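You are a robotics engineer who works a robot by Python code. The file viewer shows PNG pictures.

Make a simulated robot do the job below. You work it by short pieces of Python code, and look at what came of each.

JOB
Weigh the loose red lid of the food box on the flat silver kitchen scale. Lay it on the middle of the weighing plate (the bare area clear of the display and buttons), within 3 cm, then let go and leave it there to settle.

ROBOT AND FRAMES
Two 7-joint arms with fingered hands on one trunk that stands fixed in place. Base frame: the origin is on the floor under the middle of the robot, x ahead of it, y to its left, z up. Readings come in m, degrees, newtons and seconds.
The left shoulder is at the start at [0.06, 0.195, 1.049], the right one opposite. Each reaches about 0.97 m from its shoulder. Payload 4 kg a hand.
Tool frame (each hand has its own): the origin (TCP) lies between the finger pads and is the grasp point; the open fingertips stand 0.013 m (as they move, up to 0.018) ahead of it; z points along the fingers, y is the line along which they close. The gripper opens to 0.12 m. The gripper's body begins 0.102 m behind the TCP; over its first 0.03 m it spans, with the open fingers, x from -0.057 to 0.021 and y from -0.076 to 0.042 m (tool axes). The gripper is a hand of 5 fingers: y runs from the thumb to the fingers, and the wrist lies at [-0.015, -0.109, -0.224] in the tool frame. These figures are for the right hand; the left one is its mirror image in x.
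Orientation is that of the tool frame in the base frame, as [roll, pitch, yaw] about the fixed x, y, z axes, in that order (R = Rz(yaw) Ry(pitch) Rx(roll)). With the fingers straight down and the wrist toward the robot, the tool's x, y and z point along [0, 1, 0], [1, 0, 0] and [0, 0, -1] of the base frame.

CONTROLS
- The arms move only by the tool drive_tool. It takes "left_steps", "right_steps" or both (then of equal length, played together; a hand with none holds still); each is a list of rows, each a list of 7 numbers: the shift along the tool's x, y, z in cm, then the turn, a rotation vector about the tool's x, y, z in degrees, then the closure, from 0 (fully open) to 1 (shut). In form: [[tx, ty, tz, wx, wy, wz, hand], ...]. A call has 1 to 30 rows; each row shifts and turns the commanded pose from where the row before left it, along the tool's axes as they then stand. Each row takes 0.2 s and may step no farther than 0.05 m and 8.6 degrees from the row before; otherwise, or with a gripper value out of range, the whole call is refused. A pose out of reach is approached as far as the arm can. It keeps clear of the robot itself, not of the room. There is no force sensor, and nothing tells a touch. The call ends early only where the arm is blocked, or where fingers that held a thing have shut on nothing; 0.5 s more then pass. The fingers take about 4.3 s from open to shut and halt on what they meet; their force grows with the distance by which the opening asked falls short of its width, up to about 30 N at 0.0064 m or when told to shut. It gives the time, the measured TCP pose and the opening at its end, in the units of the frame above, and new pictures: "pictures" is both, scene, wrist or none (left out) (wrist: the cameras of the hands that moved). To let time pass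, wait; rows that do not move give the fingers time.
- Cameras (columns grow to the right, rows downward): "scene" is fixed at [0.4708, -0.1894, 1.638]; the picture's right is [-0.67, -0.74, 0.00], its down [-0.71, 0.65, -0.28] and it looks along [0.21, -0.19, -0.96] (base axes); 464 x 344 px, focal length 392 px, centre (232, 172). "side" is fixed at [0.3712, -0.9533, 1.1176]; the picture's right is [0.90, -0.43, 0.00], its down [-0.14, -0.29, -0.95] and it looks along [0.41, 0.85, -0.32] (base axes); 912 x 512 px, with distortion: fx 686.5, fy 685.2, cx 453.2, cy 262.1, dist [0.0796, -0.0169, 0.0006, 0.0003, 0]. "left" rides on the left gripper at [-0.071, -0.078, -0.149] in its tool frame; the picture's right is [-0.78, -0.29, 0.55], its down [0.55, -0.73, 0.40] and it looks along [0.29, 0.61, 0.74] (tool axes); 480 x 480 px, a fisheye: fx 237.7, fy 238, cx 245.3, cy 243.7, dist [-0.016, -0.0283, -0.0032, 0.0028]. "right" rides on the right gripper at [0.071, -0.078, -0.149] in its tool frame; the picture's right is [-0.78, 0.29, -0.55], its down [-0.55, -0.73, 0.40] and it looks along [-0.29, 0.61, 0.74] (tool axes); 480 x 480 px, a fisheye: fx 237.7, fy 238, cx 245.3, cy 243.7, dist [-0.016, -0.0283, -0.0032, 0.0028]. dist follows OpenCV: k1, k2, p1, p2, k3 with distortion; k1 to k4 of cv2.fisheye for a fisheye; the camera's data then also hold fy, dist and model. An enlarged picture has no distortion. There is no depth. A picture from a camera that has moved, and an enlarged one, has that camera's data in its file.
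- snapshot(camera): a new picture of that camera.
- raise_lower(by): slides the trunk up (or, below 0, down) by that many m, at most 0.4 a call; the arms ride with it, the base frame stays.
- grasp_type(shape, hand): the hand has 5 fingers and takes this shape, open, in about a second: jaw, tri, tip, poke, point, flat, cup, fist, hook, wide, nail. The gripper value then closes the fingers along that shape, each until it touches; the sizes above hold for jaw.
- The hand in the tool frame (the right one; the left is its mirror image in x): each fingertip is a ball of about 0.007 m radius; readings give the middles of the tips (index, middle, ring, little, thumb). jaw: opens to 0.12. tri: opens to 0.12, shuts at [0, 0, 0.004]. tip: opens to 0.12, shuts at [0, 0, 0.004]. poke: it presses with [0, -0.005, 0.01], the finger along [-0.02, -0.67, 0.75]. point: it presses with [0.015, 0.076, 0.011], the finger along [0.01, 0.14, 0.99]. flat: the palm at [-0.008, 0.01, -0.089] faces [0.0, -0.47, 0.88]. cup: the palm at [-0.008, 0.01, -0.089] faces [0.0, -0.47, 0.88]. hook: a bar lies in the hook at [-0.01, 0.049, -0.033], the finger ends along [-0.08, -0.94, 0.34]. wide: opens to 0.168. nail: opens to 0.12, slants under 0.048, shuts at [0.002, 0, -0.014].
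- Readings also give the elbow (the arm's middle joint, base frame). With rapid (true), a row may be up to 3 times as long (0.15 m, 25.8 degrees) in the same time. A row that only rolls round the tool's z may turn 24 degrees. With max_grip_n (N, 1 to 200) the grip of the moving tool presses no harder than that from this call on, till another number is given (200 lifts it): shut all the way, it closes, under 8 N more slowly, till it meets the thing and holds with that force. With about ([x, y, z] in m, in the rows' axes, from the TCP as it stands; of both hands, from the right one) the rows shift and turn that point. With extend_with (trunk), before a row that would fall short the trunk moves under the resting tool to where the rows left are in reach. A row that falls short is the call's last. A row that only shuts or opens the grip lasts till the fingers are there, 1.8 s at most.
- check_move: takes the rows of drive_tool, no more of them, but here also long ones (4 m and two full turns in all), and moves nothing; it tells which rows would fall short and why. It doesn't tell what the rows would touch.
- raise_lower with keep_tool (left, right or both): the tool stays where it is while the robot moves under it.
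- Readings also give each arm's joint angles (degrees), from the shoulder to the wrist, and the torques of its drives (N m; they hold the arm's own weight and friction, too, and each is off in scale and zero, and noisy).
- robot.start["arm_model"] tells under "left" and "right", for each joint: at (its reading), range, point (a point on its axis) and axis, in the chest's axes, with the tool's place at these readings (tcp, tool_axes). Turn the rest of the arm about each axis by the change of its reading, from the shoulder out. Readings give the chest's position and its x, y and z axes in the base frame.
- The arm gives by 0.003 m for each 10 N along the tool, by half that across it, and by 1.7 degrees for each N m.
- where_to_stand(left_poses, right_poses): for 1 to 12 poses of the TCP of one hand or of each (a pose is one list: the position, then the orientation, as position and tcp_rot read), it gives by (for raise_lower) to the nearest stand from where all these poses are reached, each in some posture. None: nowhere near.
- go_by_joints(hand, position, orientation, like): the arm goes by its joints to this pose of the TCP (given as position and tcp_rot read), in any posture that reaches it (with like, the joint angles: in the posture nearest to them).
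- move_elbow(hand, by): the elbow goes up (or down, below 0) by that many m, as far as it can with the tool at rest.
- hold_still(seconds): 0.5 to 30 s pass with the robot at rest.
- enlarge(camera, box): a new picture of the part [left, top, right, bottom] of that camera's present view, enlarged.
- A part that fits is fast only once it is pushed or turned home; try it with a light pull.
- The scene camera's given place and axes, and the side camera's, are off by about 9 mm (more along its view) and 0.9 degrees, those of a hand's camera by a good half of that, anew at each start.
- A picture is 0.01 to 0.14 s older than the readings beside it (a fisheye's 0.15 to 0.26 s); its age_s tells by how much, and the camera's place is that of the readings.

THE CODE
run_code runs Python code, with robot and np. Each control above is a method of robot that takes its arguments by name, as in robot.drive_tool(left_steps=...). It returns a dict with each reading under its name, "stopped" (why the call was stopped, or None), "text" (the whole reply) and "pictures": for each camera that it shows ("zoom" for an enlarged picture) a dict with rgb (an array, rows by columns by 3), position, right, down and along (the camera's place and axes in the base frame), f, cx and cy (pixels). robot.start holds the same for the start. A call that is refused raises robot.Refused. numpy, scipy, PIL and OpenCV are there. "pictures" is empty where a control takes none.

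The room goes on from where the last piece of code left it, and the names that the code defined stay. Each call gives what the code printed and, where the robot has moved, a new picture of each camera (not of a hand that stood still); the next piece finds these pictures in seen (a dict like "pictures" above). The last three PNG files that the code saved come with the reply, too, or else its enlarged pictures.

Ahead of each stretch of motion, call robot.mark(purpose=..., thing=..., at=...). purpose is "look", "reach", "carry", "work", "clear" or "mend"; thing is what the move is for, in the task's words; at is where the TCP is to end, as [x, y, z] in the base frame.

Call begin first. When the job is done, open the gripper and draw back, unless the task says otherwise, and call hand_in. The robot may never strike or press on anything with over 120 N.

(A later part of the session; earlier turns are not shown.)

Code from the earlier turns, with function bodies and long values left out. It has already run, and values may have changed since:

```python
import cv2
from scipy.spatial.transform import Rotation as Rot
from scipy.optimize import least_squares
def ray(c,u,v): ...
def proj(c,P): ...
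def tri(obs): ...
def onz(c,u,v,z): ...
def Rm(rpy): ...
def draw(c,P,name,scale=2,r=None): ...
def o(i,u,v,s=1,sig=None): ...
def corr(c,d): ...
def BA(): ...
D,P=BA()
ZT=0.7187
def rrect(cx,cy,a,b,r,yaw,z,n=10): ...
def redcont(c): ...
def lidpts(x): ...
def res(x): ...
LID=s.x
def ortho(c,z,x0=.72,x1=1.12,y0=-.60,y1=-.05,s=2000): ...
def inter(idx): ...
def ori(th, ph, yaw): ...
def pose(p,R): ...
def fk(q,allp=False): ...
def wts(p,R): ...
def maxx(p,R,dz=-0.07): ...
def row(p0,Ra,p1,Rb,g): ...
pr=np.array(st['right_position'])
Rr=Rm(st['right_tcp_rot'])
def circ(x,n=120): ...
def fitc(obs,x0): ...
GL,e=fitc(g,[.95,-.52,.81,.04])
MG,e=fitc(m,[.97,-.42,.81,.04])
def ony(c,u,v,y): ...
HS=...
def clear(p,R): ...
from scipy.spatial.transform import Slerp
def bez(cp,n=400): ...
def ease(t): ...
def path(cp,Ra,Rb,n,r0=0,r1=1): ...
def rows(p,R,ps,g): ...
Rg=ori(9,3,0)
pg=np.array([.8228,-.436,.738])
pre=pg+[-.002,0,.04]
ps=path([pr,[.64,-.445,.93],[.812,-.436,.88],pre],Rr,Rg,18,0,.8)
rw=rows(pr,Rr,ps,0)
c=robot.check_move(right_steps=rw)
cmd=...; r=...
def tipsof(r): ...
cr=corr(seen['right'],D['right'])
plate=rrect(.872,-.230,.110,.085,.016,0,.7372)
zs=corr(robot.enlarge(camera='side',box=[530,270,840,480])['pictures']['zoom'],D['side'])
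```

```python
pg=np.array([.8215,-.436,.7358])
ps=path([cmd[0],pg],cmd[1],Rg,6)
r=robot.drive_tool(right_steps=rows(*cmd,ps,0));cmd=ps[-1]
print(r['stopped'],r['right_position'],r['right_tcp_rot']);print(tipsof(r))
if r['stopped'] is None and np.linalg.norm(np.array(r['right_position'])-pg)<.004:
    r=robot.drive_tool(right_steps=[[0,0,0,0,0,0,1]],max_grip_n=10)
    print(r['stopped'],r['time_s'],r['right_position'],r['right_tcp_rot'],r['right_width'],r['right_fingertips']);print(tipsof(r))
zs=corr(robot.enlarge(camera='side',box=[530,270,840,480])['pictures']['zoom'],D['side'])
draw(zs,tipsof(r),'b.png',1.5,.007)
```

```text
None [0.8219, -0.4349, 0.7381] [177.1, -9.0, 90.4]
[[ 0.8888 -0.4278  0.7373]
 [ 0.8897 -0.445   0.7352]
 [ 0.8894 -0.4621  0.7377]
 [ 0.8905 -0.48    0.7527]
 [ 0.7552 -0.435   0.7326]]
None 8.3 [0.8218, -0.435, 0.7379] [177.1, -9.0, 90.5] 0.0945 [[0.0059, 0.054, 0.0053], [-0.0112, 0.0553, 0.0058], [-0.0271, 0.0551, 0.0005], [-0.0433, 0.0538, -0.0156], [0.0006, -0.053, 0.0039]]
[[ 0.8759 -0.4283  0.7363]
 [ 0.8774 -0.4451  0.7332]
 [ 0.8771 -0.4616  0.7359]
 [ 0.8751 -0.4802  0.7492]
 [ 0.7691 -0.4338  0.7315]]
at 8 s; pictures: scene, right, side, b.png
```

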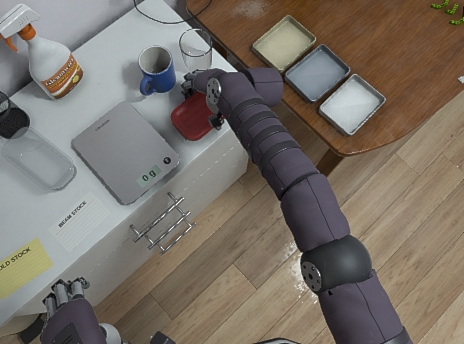

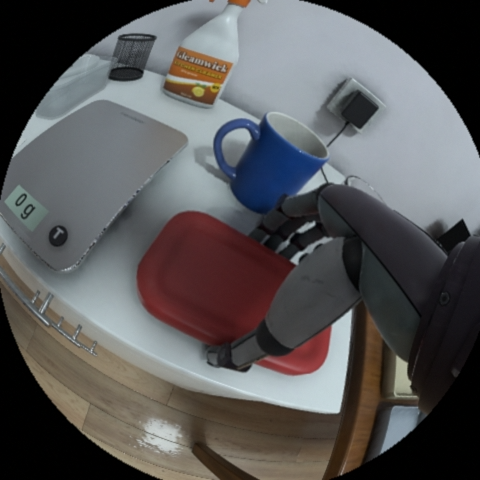

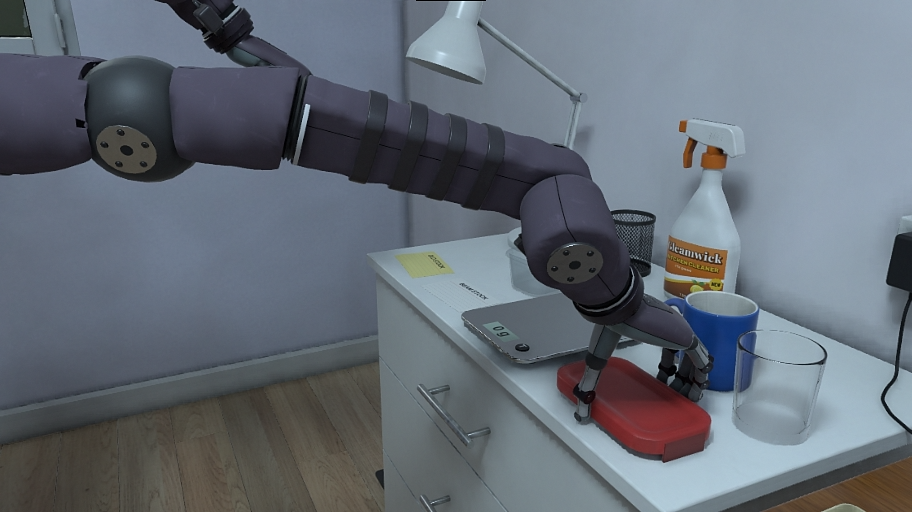

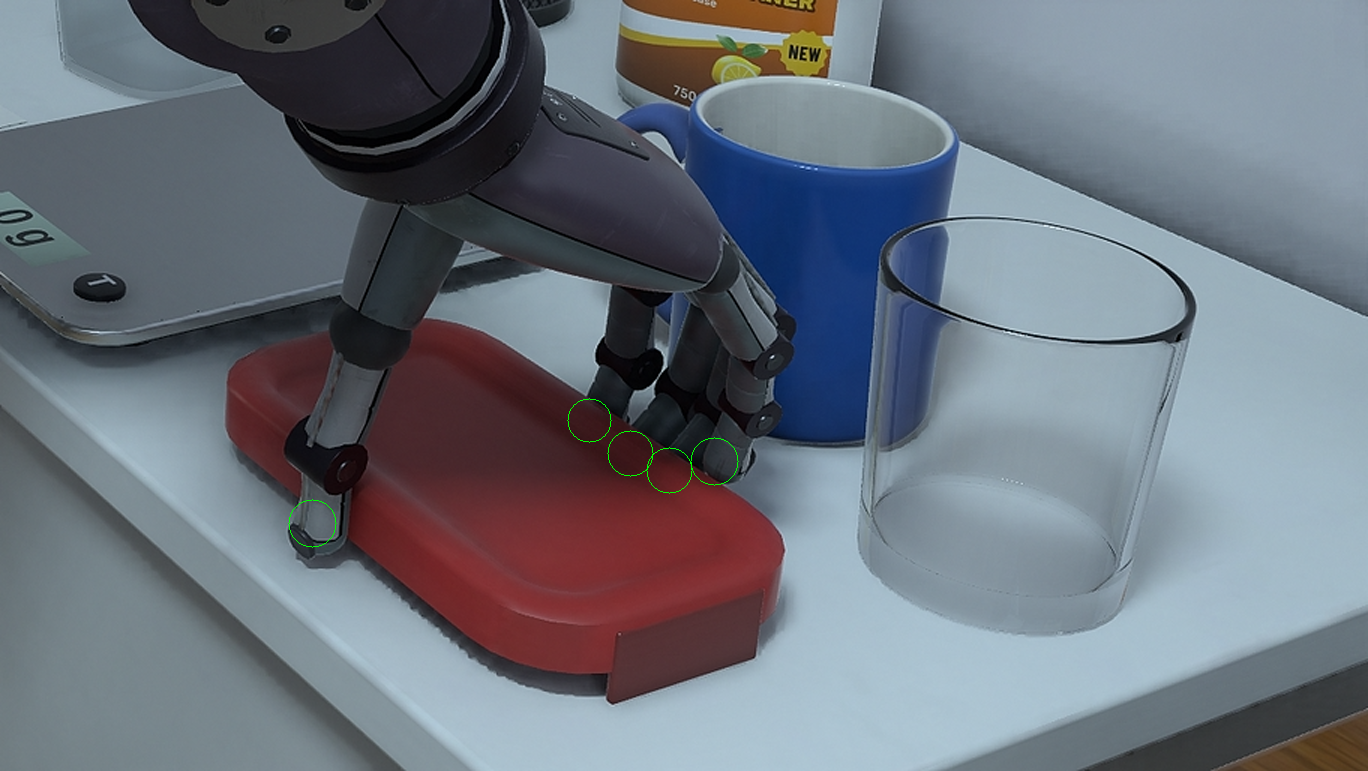

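```python
held0=seen['right'];rg=r
off=np.array([.824,-.441,0])-np.r_[cmd[0][:2],0]   # lid middle from the commanded TCP
YAW=-37
Rz=Rot.from_euler('z',YAW,degrees=True).as_matrix();Rp=Rz@Rg
goal=np.array([.890,-.230,0])
pp=goal-Rz@off;pp[2]=pg[2]+(.7372-ZT);print(pp)
up=pg+[-.003,.004,.045]
ps1=path([pg,pg+[0,0,.03],up],Rg,Rg,6)
ov=pp+[0,0,.014]
ps2=path([up,[.815,-.33,.800],[.87,-.235,.800],ov],Rg,Rp,16,.1,.9)
ps3=path([ov,pp],Rp,Rp,4)
allp=ps1+ps2+ps3
print(np.min([clear(*a) for a in allp],0))
lid_t=(np.vstack([rrect(.824,-.441,.049,.085,.029,0,ZT)])-pg)@Rg
for p,R in ps2:
    Q=p+lid_t@R.T;print(p,round(np.hypot(Q[:,0]-.946,Q[:,1]+.357).min()-.015,3),round(Q[:,2].min(),3),clear(p,R))
c=robot.check_move(right_steps=rows(*cmd,allp,1));print(c['text'])
if 'every row' in c['text']:
    robot.mark(purpose='carry',thing='red lid of the food box',at=[float(v) for v in pp])
    r=robot.drive_tool(right_steps=rows(*cmd,ps1,1));cmd=ps1[-1]
    print(r['stopped'],r['time_s'],r['right_position'],r['right_tcp_rot'],r['right_width'],r['right_fingertips'])
    zs=corr(robot.enlarge(camera='side',box=[530,270,840,480])['pictures']['zoom'],D['side'])
```

```text
[ 0.891  -0.2245  0.7543]
[0.0167 0.024  0.016 ]
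[ 0.8184 -0.4294  0.7813] 0.063 0.764 [0.0232 0.0276 0.0627]
[ 0.8183 -0.4222  0.7826] 0.062 0.765 [0.0281 0.0259 0.0574]
[ 0.8186 -0.4109  0.7845] 0.06 0.767 [0.0358 0.0244 0.0503]
[ 0.8196 -0.3962  0.7868] 0.058 0.77 [0.0458 0.024  0.0421]
[ 0.8216 -0.3788  0.7891] 0.056 0.772 [0.0576 0.0251 0.0335]
[ 0.8251 -0.3596  0.7913] 0.057 0.774 [0.0709 0.0266 0.0261]
[ 0.83   -0.3392  0.7929] 0.062 0.776 [0.0851 0.0297 0.0214]
[ 0.8363 -0.3185  0.7938] 0.069 0.777 [0.0998 0.0351 0.0166]
[ 0.8438 -0.2982  0.7938] 0.065 0.777 [0.1147 0.0423 0.016 ]
[ 0.8523 -0.279   0.7926] 0.06 0.776 [0.129  0.0506 0.019 ]
[ 0.8613 -0.2617  0.7902] 0.058 0.773 [0.1422 0.0591 0.022 ]
[ 0.8703 -0.247   0.7863] 0.058 0.769 [0.1537 0.067  0.0273]
[ 0.8786 -0.2358  0.7812] 0.059 0.764 [0.1626 0.0733 0.0327]
[ 0.8853 -0.2286  0.7753] 0.059 0.758 [0.1684 0.0768 0.0367]
[ 0.8896 -0.2253  0.7703] 0.058 0.753 [0.1711 0.0781 0.0377]
[ 0.891  -0.2245  0.7683] 0.058 0.751 [0.1718 0.0782 0.0378]
every row is in reach
right fingertips at the last pose, as now bent (base frame): [[0.938, -0.25, 0.755], [0.929, -0.264, 0.753], [0.919, -0.278, 0.755], [0.907, -0.291, 0.768], [0.85, -0.19, 0.75]]
None 10.0 [0.8175, -0.4316, 0.7823] [177.1, -9.0, 90.4] 0.0942 [[0.0059, 0.054, 0.0053], [-0.0112, 0.0553, 0.0058], [-0.0271, 0.0551, 0.0005], [-0.0433, 0.0538, -0.0156], [0.0004, -0.0538, 0.0034]]
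at 10 s; pictures: scene, right, side, 086_zoom.png
```

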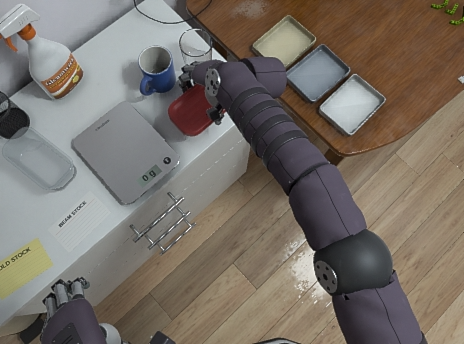

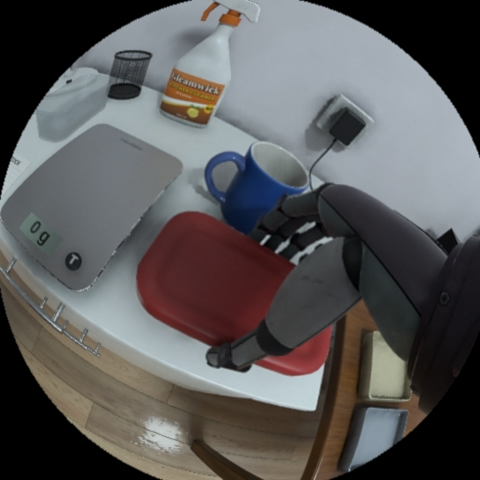

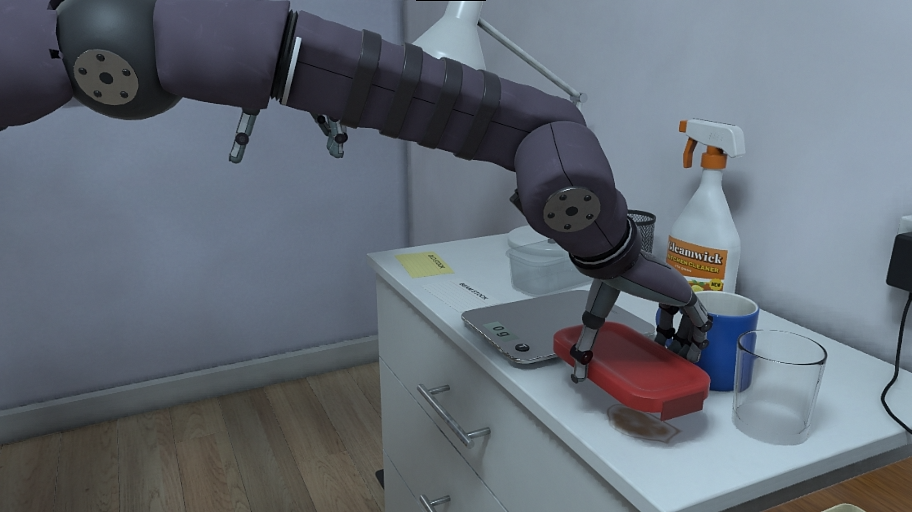

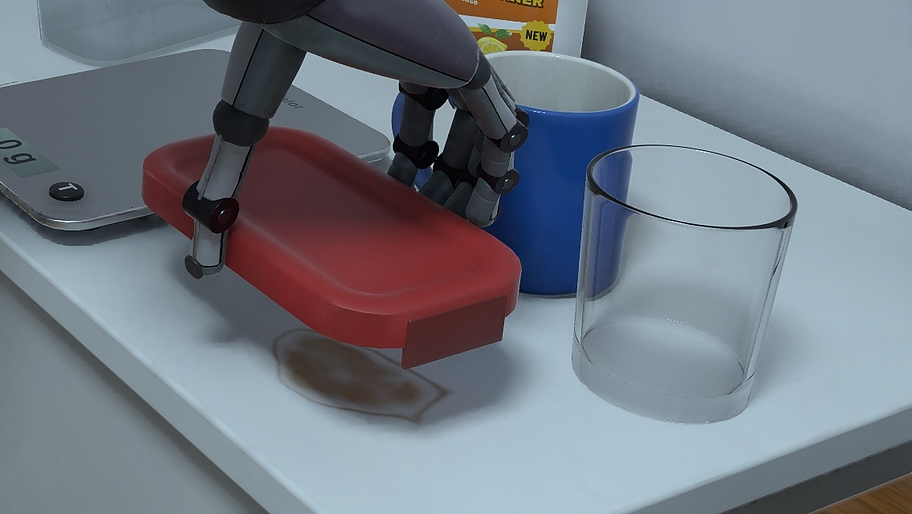

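```python
ps2=path([up,[.808,-.32,.800],[.862,-.228,.800],ov],Rg,Rp,16,.1,.9)
print(np.min([clear(*a) for a in ps2],0))
c=robot.check_move(right_steps=rows(*cmd,ps2+ps3,1));print(c['text'])
if 'every row' in c['text']:
    r=robot.drive_tool(right_steps=rows(*cmd,ps2,1));cmd=ps2[-1]
    print(r['text'],cmd[0],pose(*cmd))
    zs=corr(robot.enlarge(camera='side',box=[440,250,680,385])['pictures']['zoom'],D['side'])
```

```text
[0.0234 0.0257 0.0231]
every row is in reach
right fingertips at the last pose, as now bent (base frame): [[0.938, -0.25, 0.755], [0.929, -0.264, 0.753], [0.918, -0.278, 0.755], [0.907, -0.291, 0.768], [0.848, -0.19, 0.749]]
time_s: 15.5
left_position: [0.5699, -0.0207, 0.9594]
left_tcp_rot: [-180.0, -0.1, 90.0]
left_width: 0.1195
left_shape: jaw
left_fingertips: [[-0.006, 0.067, 0.0049], [0.0112, 0.0665, 0.0045], [0.0281, 0.0685, -0.0005], [0.0436, 0.0695, -0.0178], [0.0004, -0.0673, 0.0021]]
left_joint angles: [-83.0, 54.2, -63.7, 106.5, 24.5, 22.8, 14.2]
left_joint torques: [-5.83, -19.19, -5.85, -8.61, -0.57, -0.88, -0.04]
left_elbow: [0.1294, -0.0116, 1.328]
right_position: [0.8916, -0.223, 0.7693]
right_tcp_rot: [176.6, -9.1, 53.6]
right_width: 0.0937
right_shape: jaw
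right_fingertips: [[0.0059, 0.054, 0.0053], [-0.0112, 0.0553, 0.0058], [-0.0265, 0.0539, 0.0003], [-0.0434, 0.0535, -0.0144], [0.0004, -0.0538, 0.0034]]
right_joint angles: [-9.5, 81.2, -23.9, 39.8, -35.4, 30.3, 72.0]
right_joint torques: [-10.13, -26.21, -2.11, -10.53, -1.16, -0.51, -0.09]
right_elbow: [0.4148, -0.1611, 1.081]
right joints allow a turn about the tool's z of: [10.0, -60.0]
trunk travel left (down, up): [-0.471, 0.119]
chest position: [0.0029, -0.0005, 1.0479]
chest axes: [[1.0, 0.0, -0.0026], [0.0, 1.0, 0.0007], [0.0026, -0.0007, 1.0]] [ 0.891  -0.2245  0.7683] [0.8910124863406421, -0.22450228489188345, 0.7683, 176.96267421255126, -8.987563570523555, 53.47492536345463]
at 16 s; pictures: scene, right, side, 090_zoom.png
```

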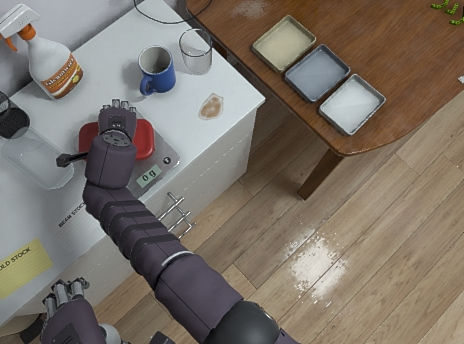

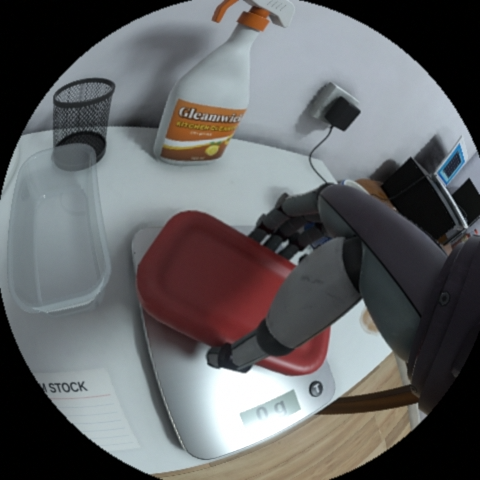

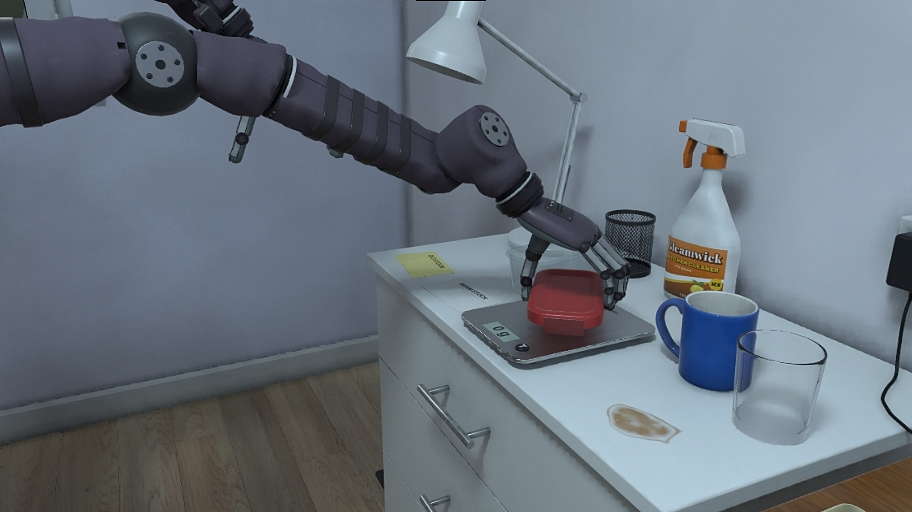

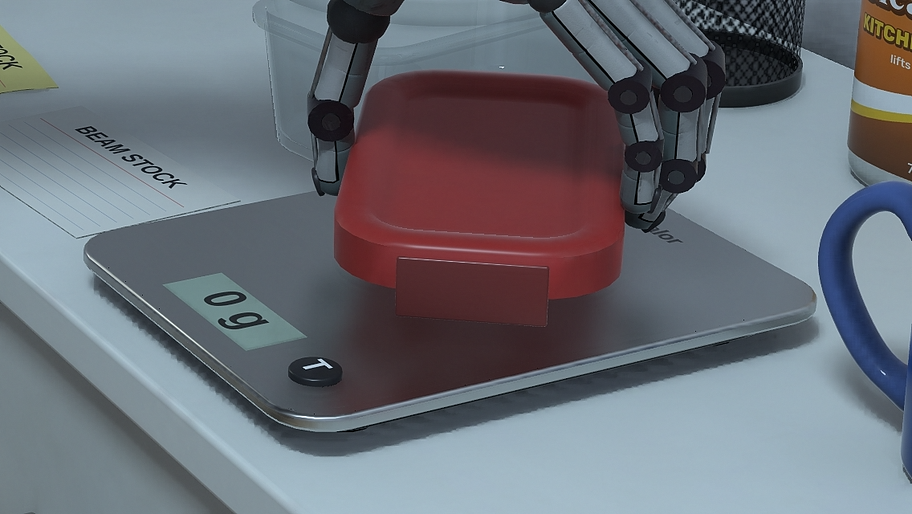

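```python
pm0=np.array(rg['right_position']);Rm0=Rm(rg['right_tcp_rot'])
L2=LID.copy();L2[0]=.824
fl=np.array([[.824+a,-.441+b,ZT] for a in(-.0255,.0255) for b in(-.085,.085)])
LT=(np.vstack([lidpts(L2),fl,[[.824,-.441,ZT]]])-pm0)@Rm0
Q=np.array(r['right_position'])+LT@Rm(r['right_tcp_rot']).T
print(Q[-5:])
draw(zs,np.vstack([Q,plate]),'a.png',1.5)
zc=corr(robot.enlarge(camera='scene',box=[60,90,195,215])['pictures']['zoom'],D['scene']);draw(zc,np.vstack([Q,plate]),'b.png',2.5)
draw(corr(seen['right'],D['right']),np.vstack([Q,plate]),'c.png',2.2)
```

```text
[[ 0.8184 -0.2818  0.7497]
 [ 0.9207 -0.1459  0.75  ]
 [ 0.8591 -0.3124  0.7502]
 [ 0.9614 -0.1766  0.7505]
 [ 0.8899 -0.2292  0.7501]]
at 16 s; pictures: a.png, b.png, c.png
```

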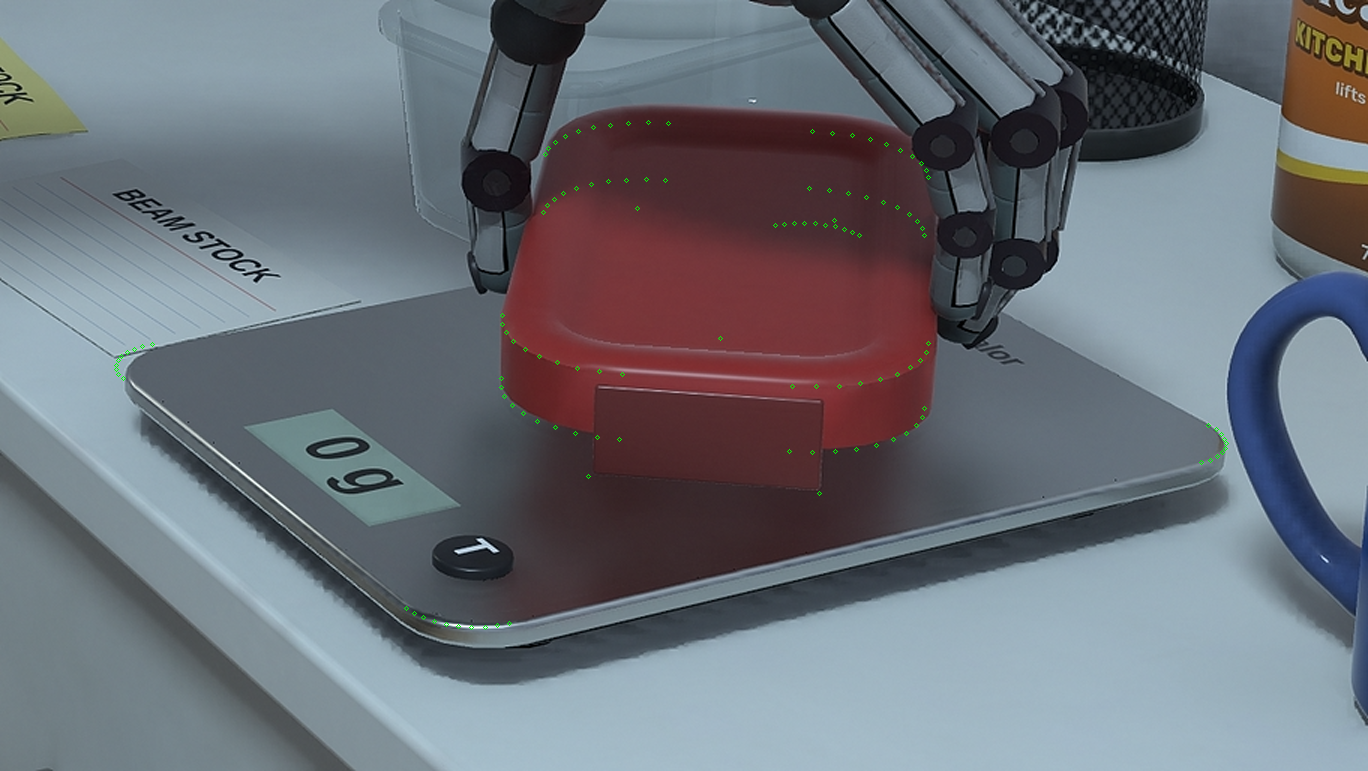

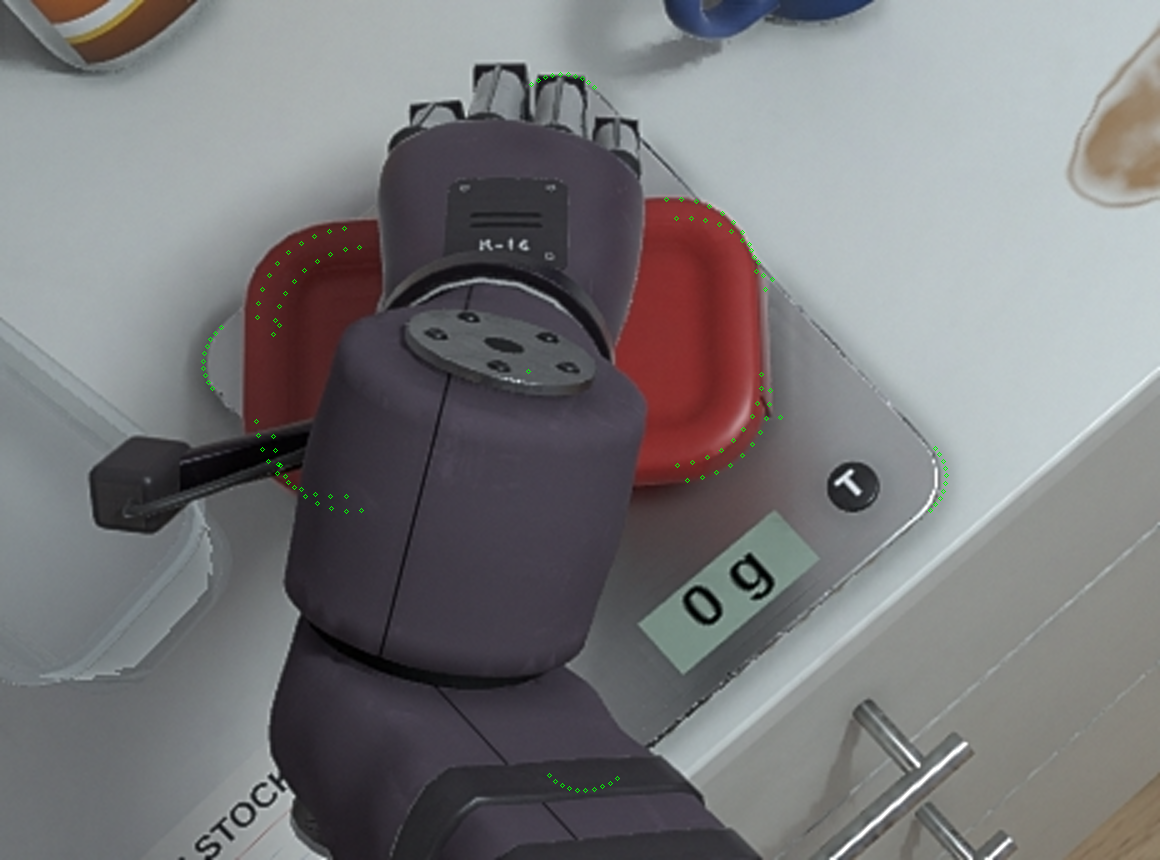

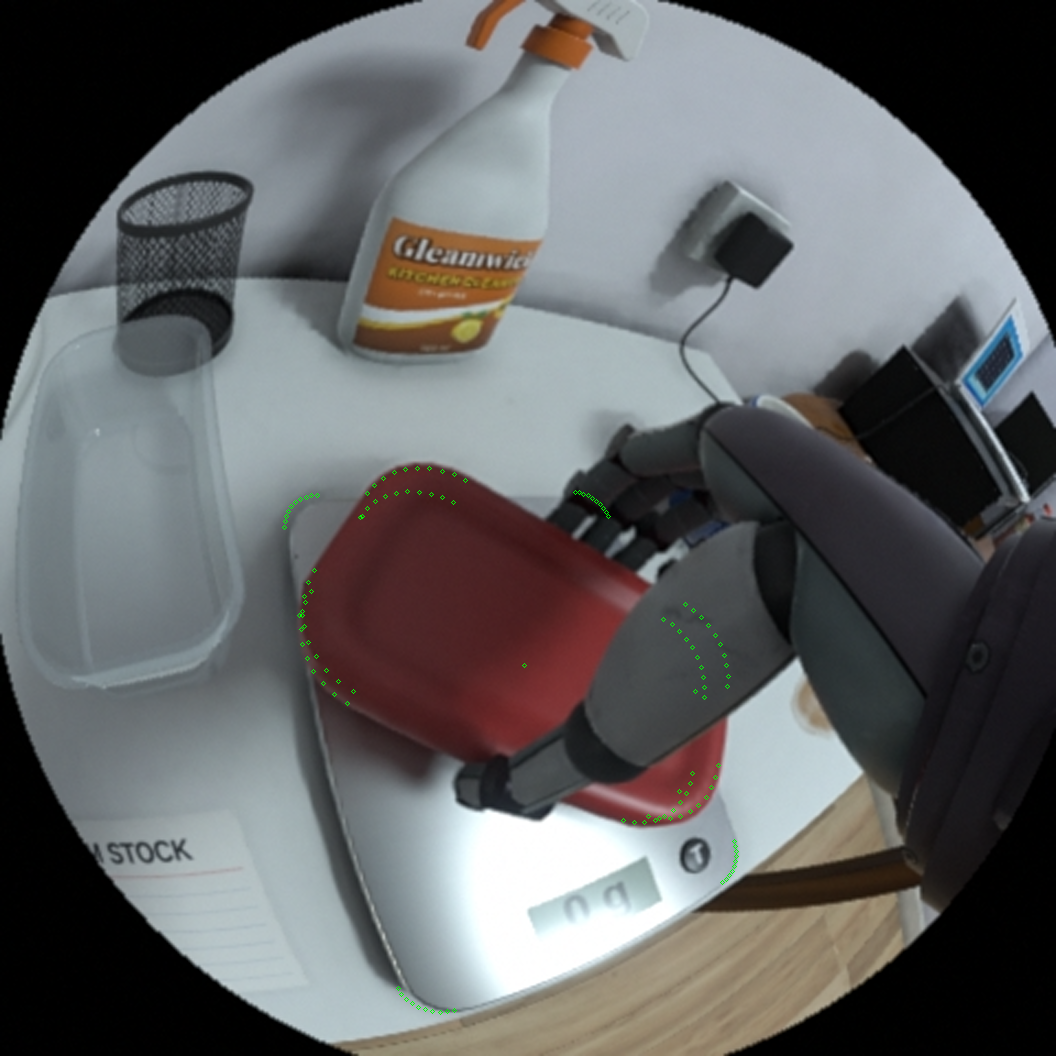

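```python
pp2=cmd[0]+[-.001,-.003,-.0138]
ps=path([cmd[0],pp2],Rp,Rp,5)
r=robot.drive_tool(right_steps=rows(*cmd,ps,1));cmd=ps[-1]
print(r['stopped'],r['time_s'],r['right_position'],r['right_tcp_rot'],r['right_width'],r['right_joint torques'])
zs=corr(robot.enlarge(camera='side',box=[440,250,680,385])['pictures']['zoom'],D['side'])
```

```text
None 16.9 [0.8906, -0.2277, 0.7559] [176.6, -9.1, 53.6] 0.0945 [-10.13, -26.22, -2.16, -10.4, -1.12, -0.43, -0.1]
at 17 s; pictures: scene, right, side, 094_zoom.png
```

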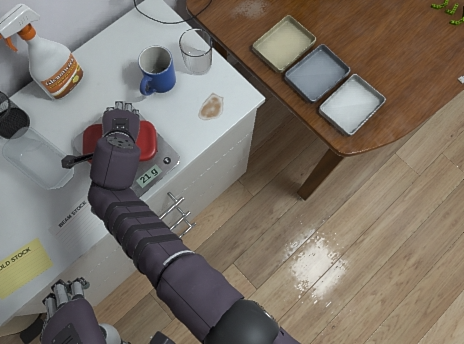

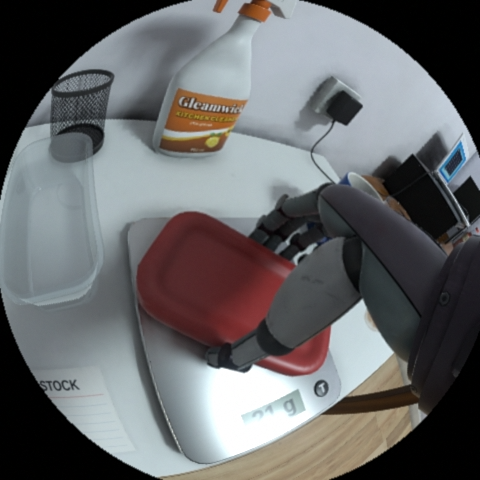

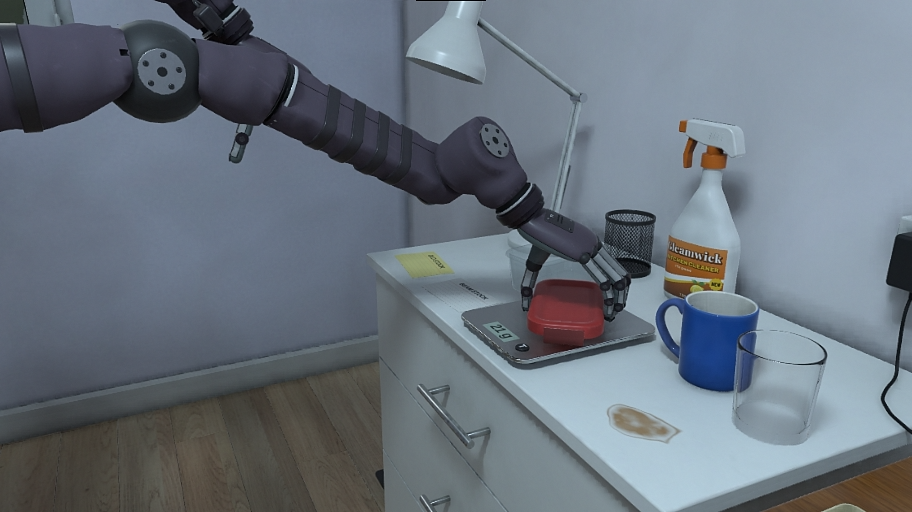

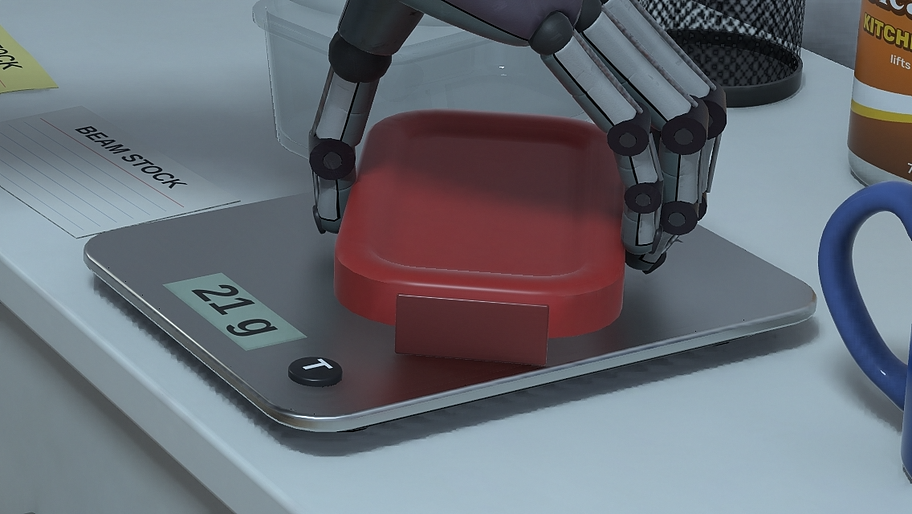

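```python
end=np.array([.79,-.25,.89])
ps=path([cmd[0],cmd[0]+[0,0,.07],cmd[0]+[-.01,0,.11],end],Rp,Rp,12)
c=robot.check_move(right_steps=rows(*cmd,ps,0));print(c['text']);print(np.array([p for p,_ in ps])[:5],np.min([clear(*a) for a in ps],0))
if 'every row' in c['text']:
    robot.mark(purpose='clear',thing='red lid of the food box',at=[float(v) for v in end])
    r=robot.drive_tool(right_steps=[[0,0,0,0,0,0,0]]);print(r['stopped'],r['right_width'])
    if r['right_width']>.112:
        r=robot.drive_tool(right_steps=rows(*cmd,ps,0));cmd=ps[-1]
        print(r['stopped'],r['time_s'],r['right_position'],r['right_tcp_rot'],r['right_width'])
    zs=corr(robot.enlarge(camera='side',box=[440,250,680,385])['pictures']['zoom'],D['side'])
```

```text
every row is in reach
right fingertips at the last pose, as now bent (base frame): [[0.836, -0.277, 0.891], [0.828, -0.29, 0.888], [0.816, -0.303, 0.89], [0.806, -0.316, 0.903], [0.747, -0.216, 0.885]]
[[ 0.89   -0.2275  0.7582]
 [ 0.8898 -0.2275  0.7685]
 [ 0.8891 -0.2276  0.7841]
 [ 0.8867 -0.2279  0.8035]
 [ 0.8809 -0.2289  0.8248]] [0.1689 0.0759 0.0356]
None 0.1131
None 21.1 [0.789, -0.248, 0.8897] [176.6, -9.1, 53.6] 0.113
at 21 s; pictures: scene, right, side, 099_zoom.png
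```

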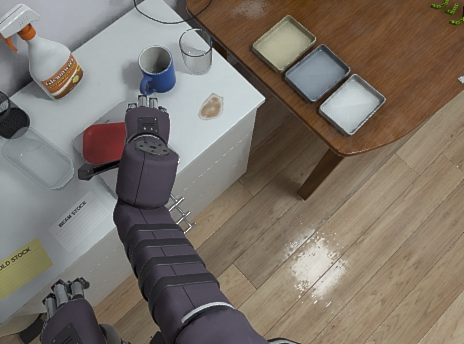

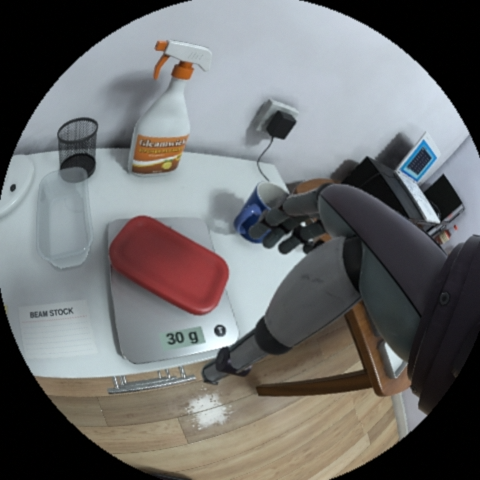

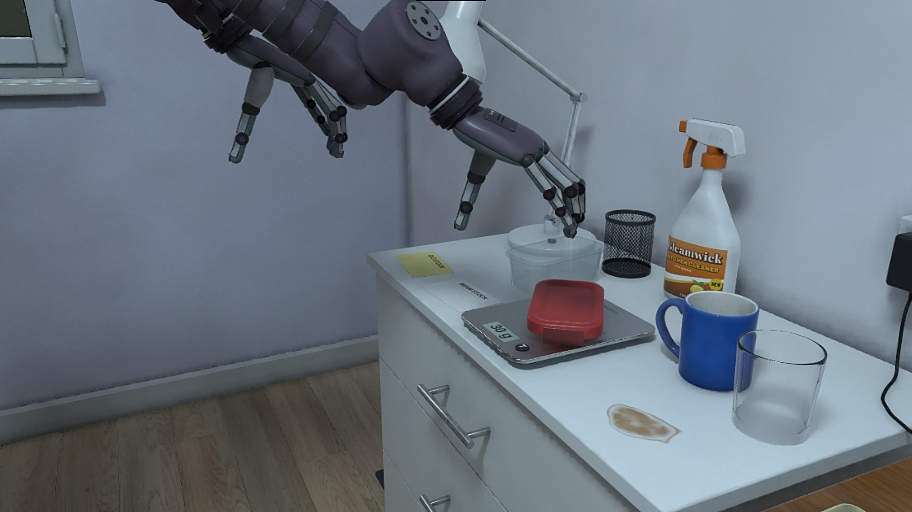

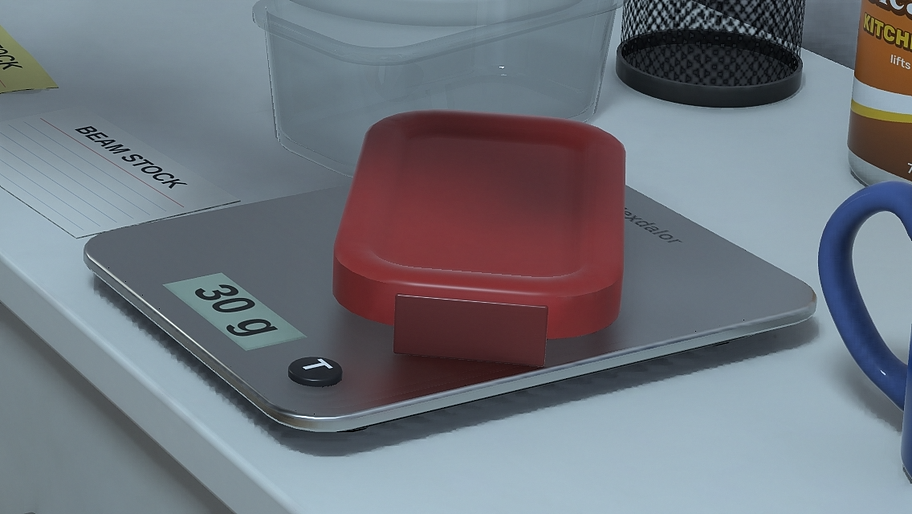

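```python
r=robot.hold_still(seconds=3);print(r['right_width'],r['right_fingertips'])
zs=corr(robot.enlarge(camera='side',box=[440,250,680,385])['pictures']['zoom'],D['side'])
zr=corr(robot.enlarge(camera='right',box=[95,200,255,375])['pictures']['zoom'],D['right'])
KK=[(c,redcont(c)) for c in(zs,zr)]
def res2(y):
    x=LID.copy();x[0],x[1],x[5]=y;x[6:]+=.7372-ZT;out=[]
    for c,k in KK:
        h=cv2.convexHull(proj(c,lidpts(x)).astype(np.float32));mm=1000*np.linalg.norm(c['position']-[x[0],x[1],.75])/c['f']
        out+=[cv2.pointPolygonTest(h,tuple(p),True)*mm for p in k]
    return np.array(out)
s=least_squares(res2,[.89,-.23,-.64],loss='soft_l1',jac=lambda x:np.stack([(res2(x+e*2e-4)-res2(x-e*2e-4))/4e-4 for e in np.eye(3)],1),x_scale=.01)
print('lid',s.x[:2],np.degrees(s.x[2]),'off the bare middle',np.linalg.norm(s.x[:2]-[.8905,-.230]))
```

```text
0.113 [[0.0061, 0.0671, 0.0048], [-0.0108, 0.0659, 0.0047], [-0.0267, 0.0683, 0.0002], [-0.0433, 0.069, -0.0171], [-0.0007, -0.067, 0.0023]]
lid [ 0.8889 -0.2325] -37.576538509050515 off the bare middle 0.0030013921871394973
at 26 s; pictures: scene, side, 102_zoom.png, 103_zoom.png
```

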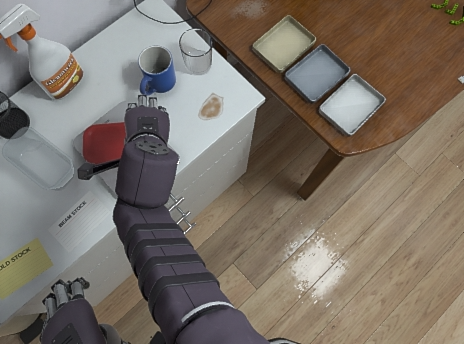

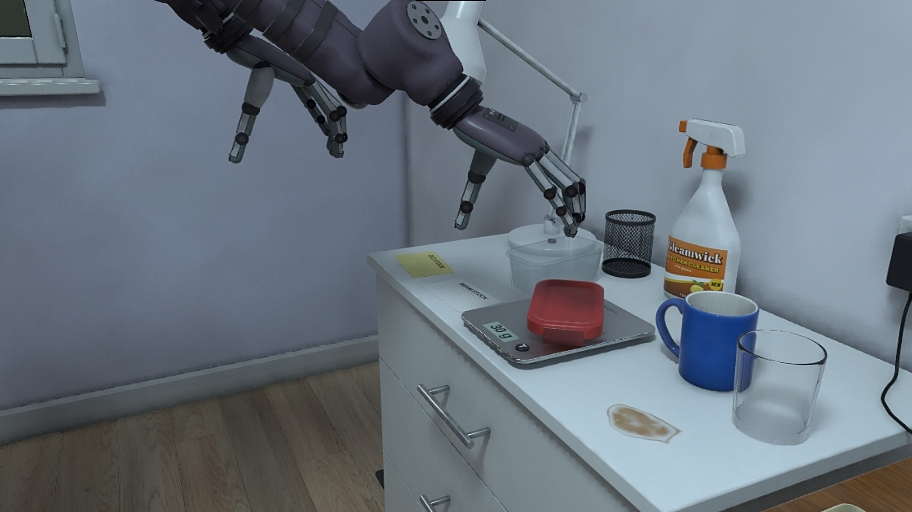

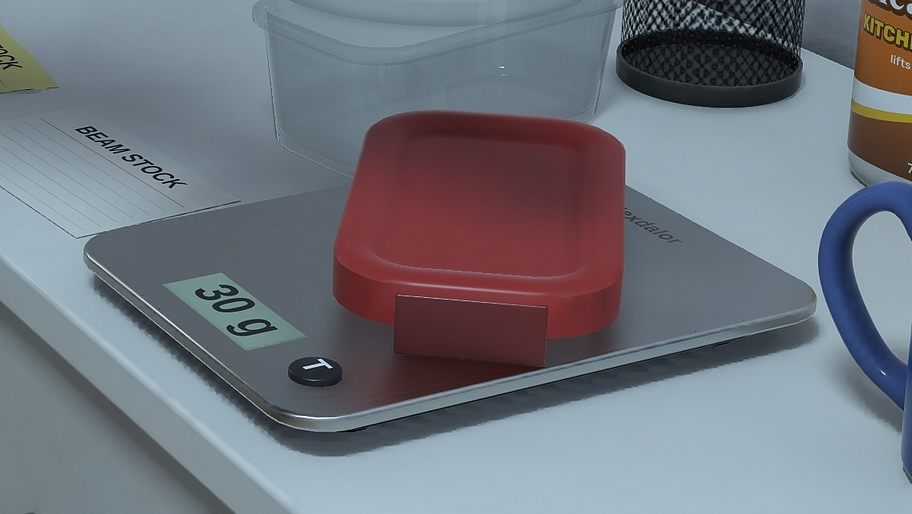

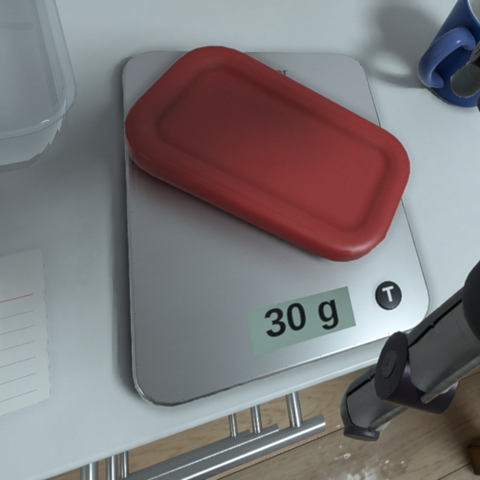

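Request:
hand_in()

```text
Handed in.
```

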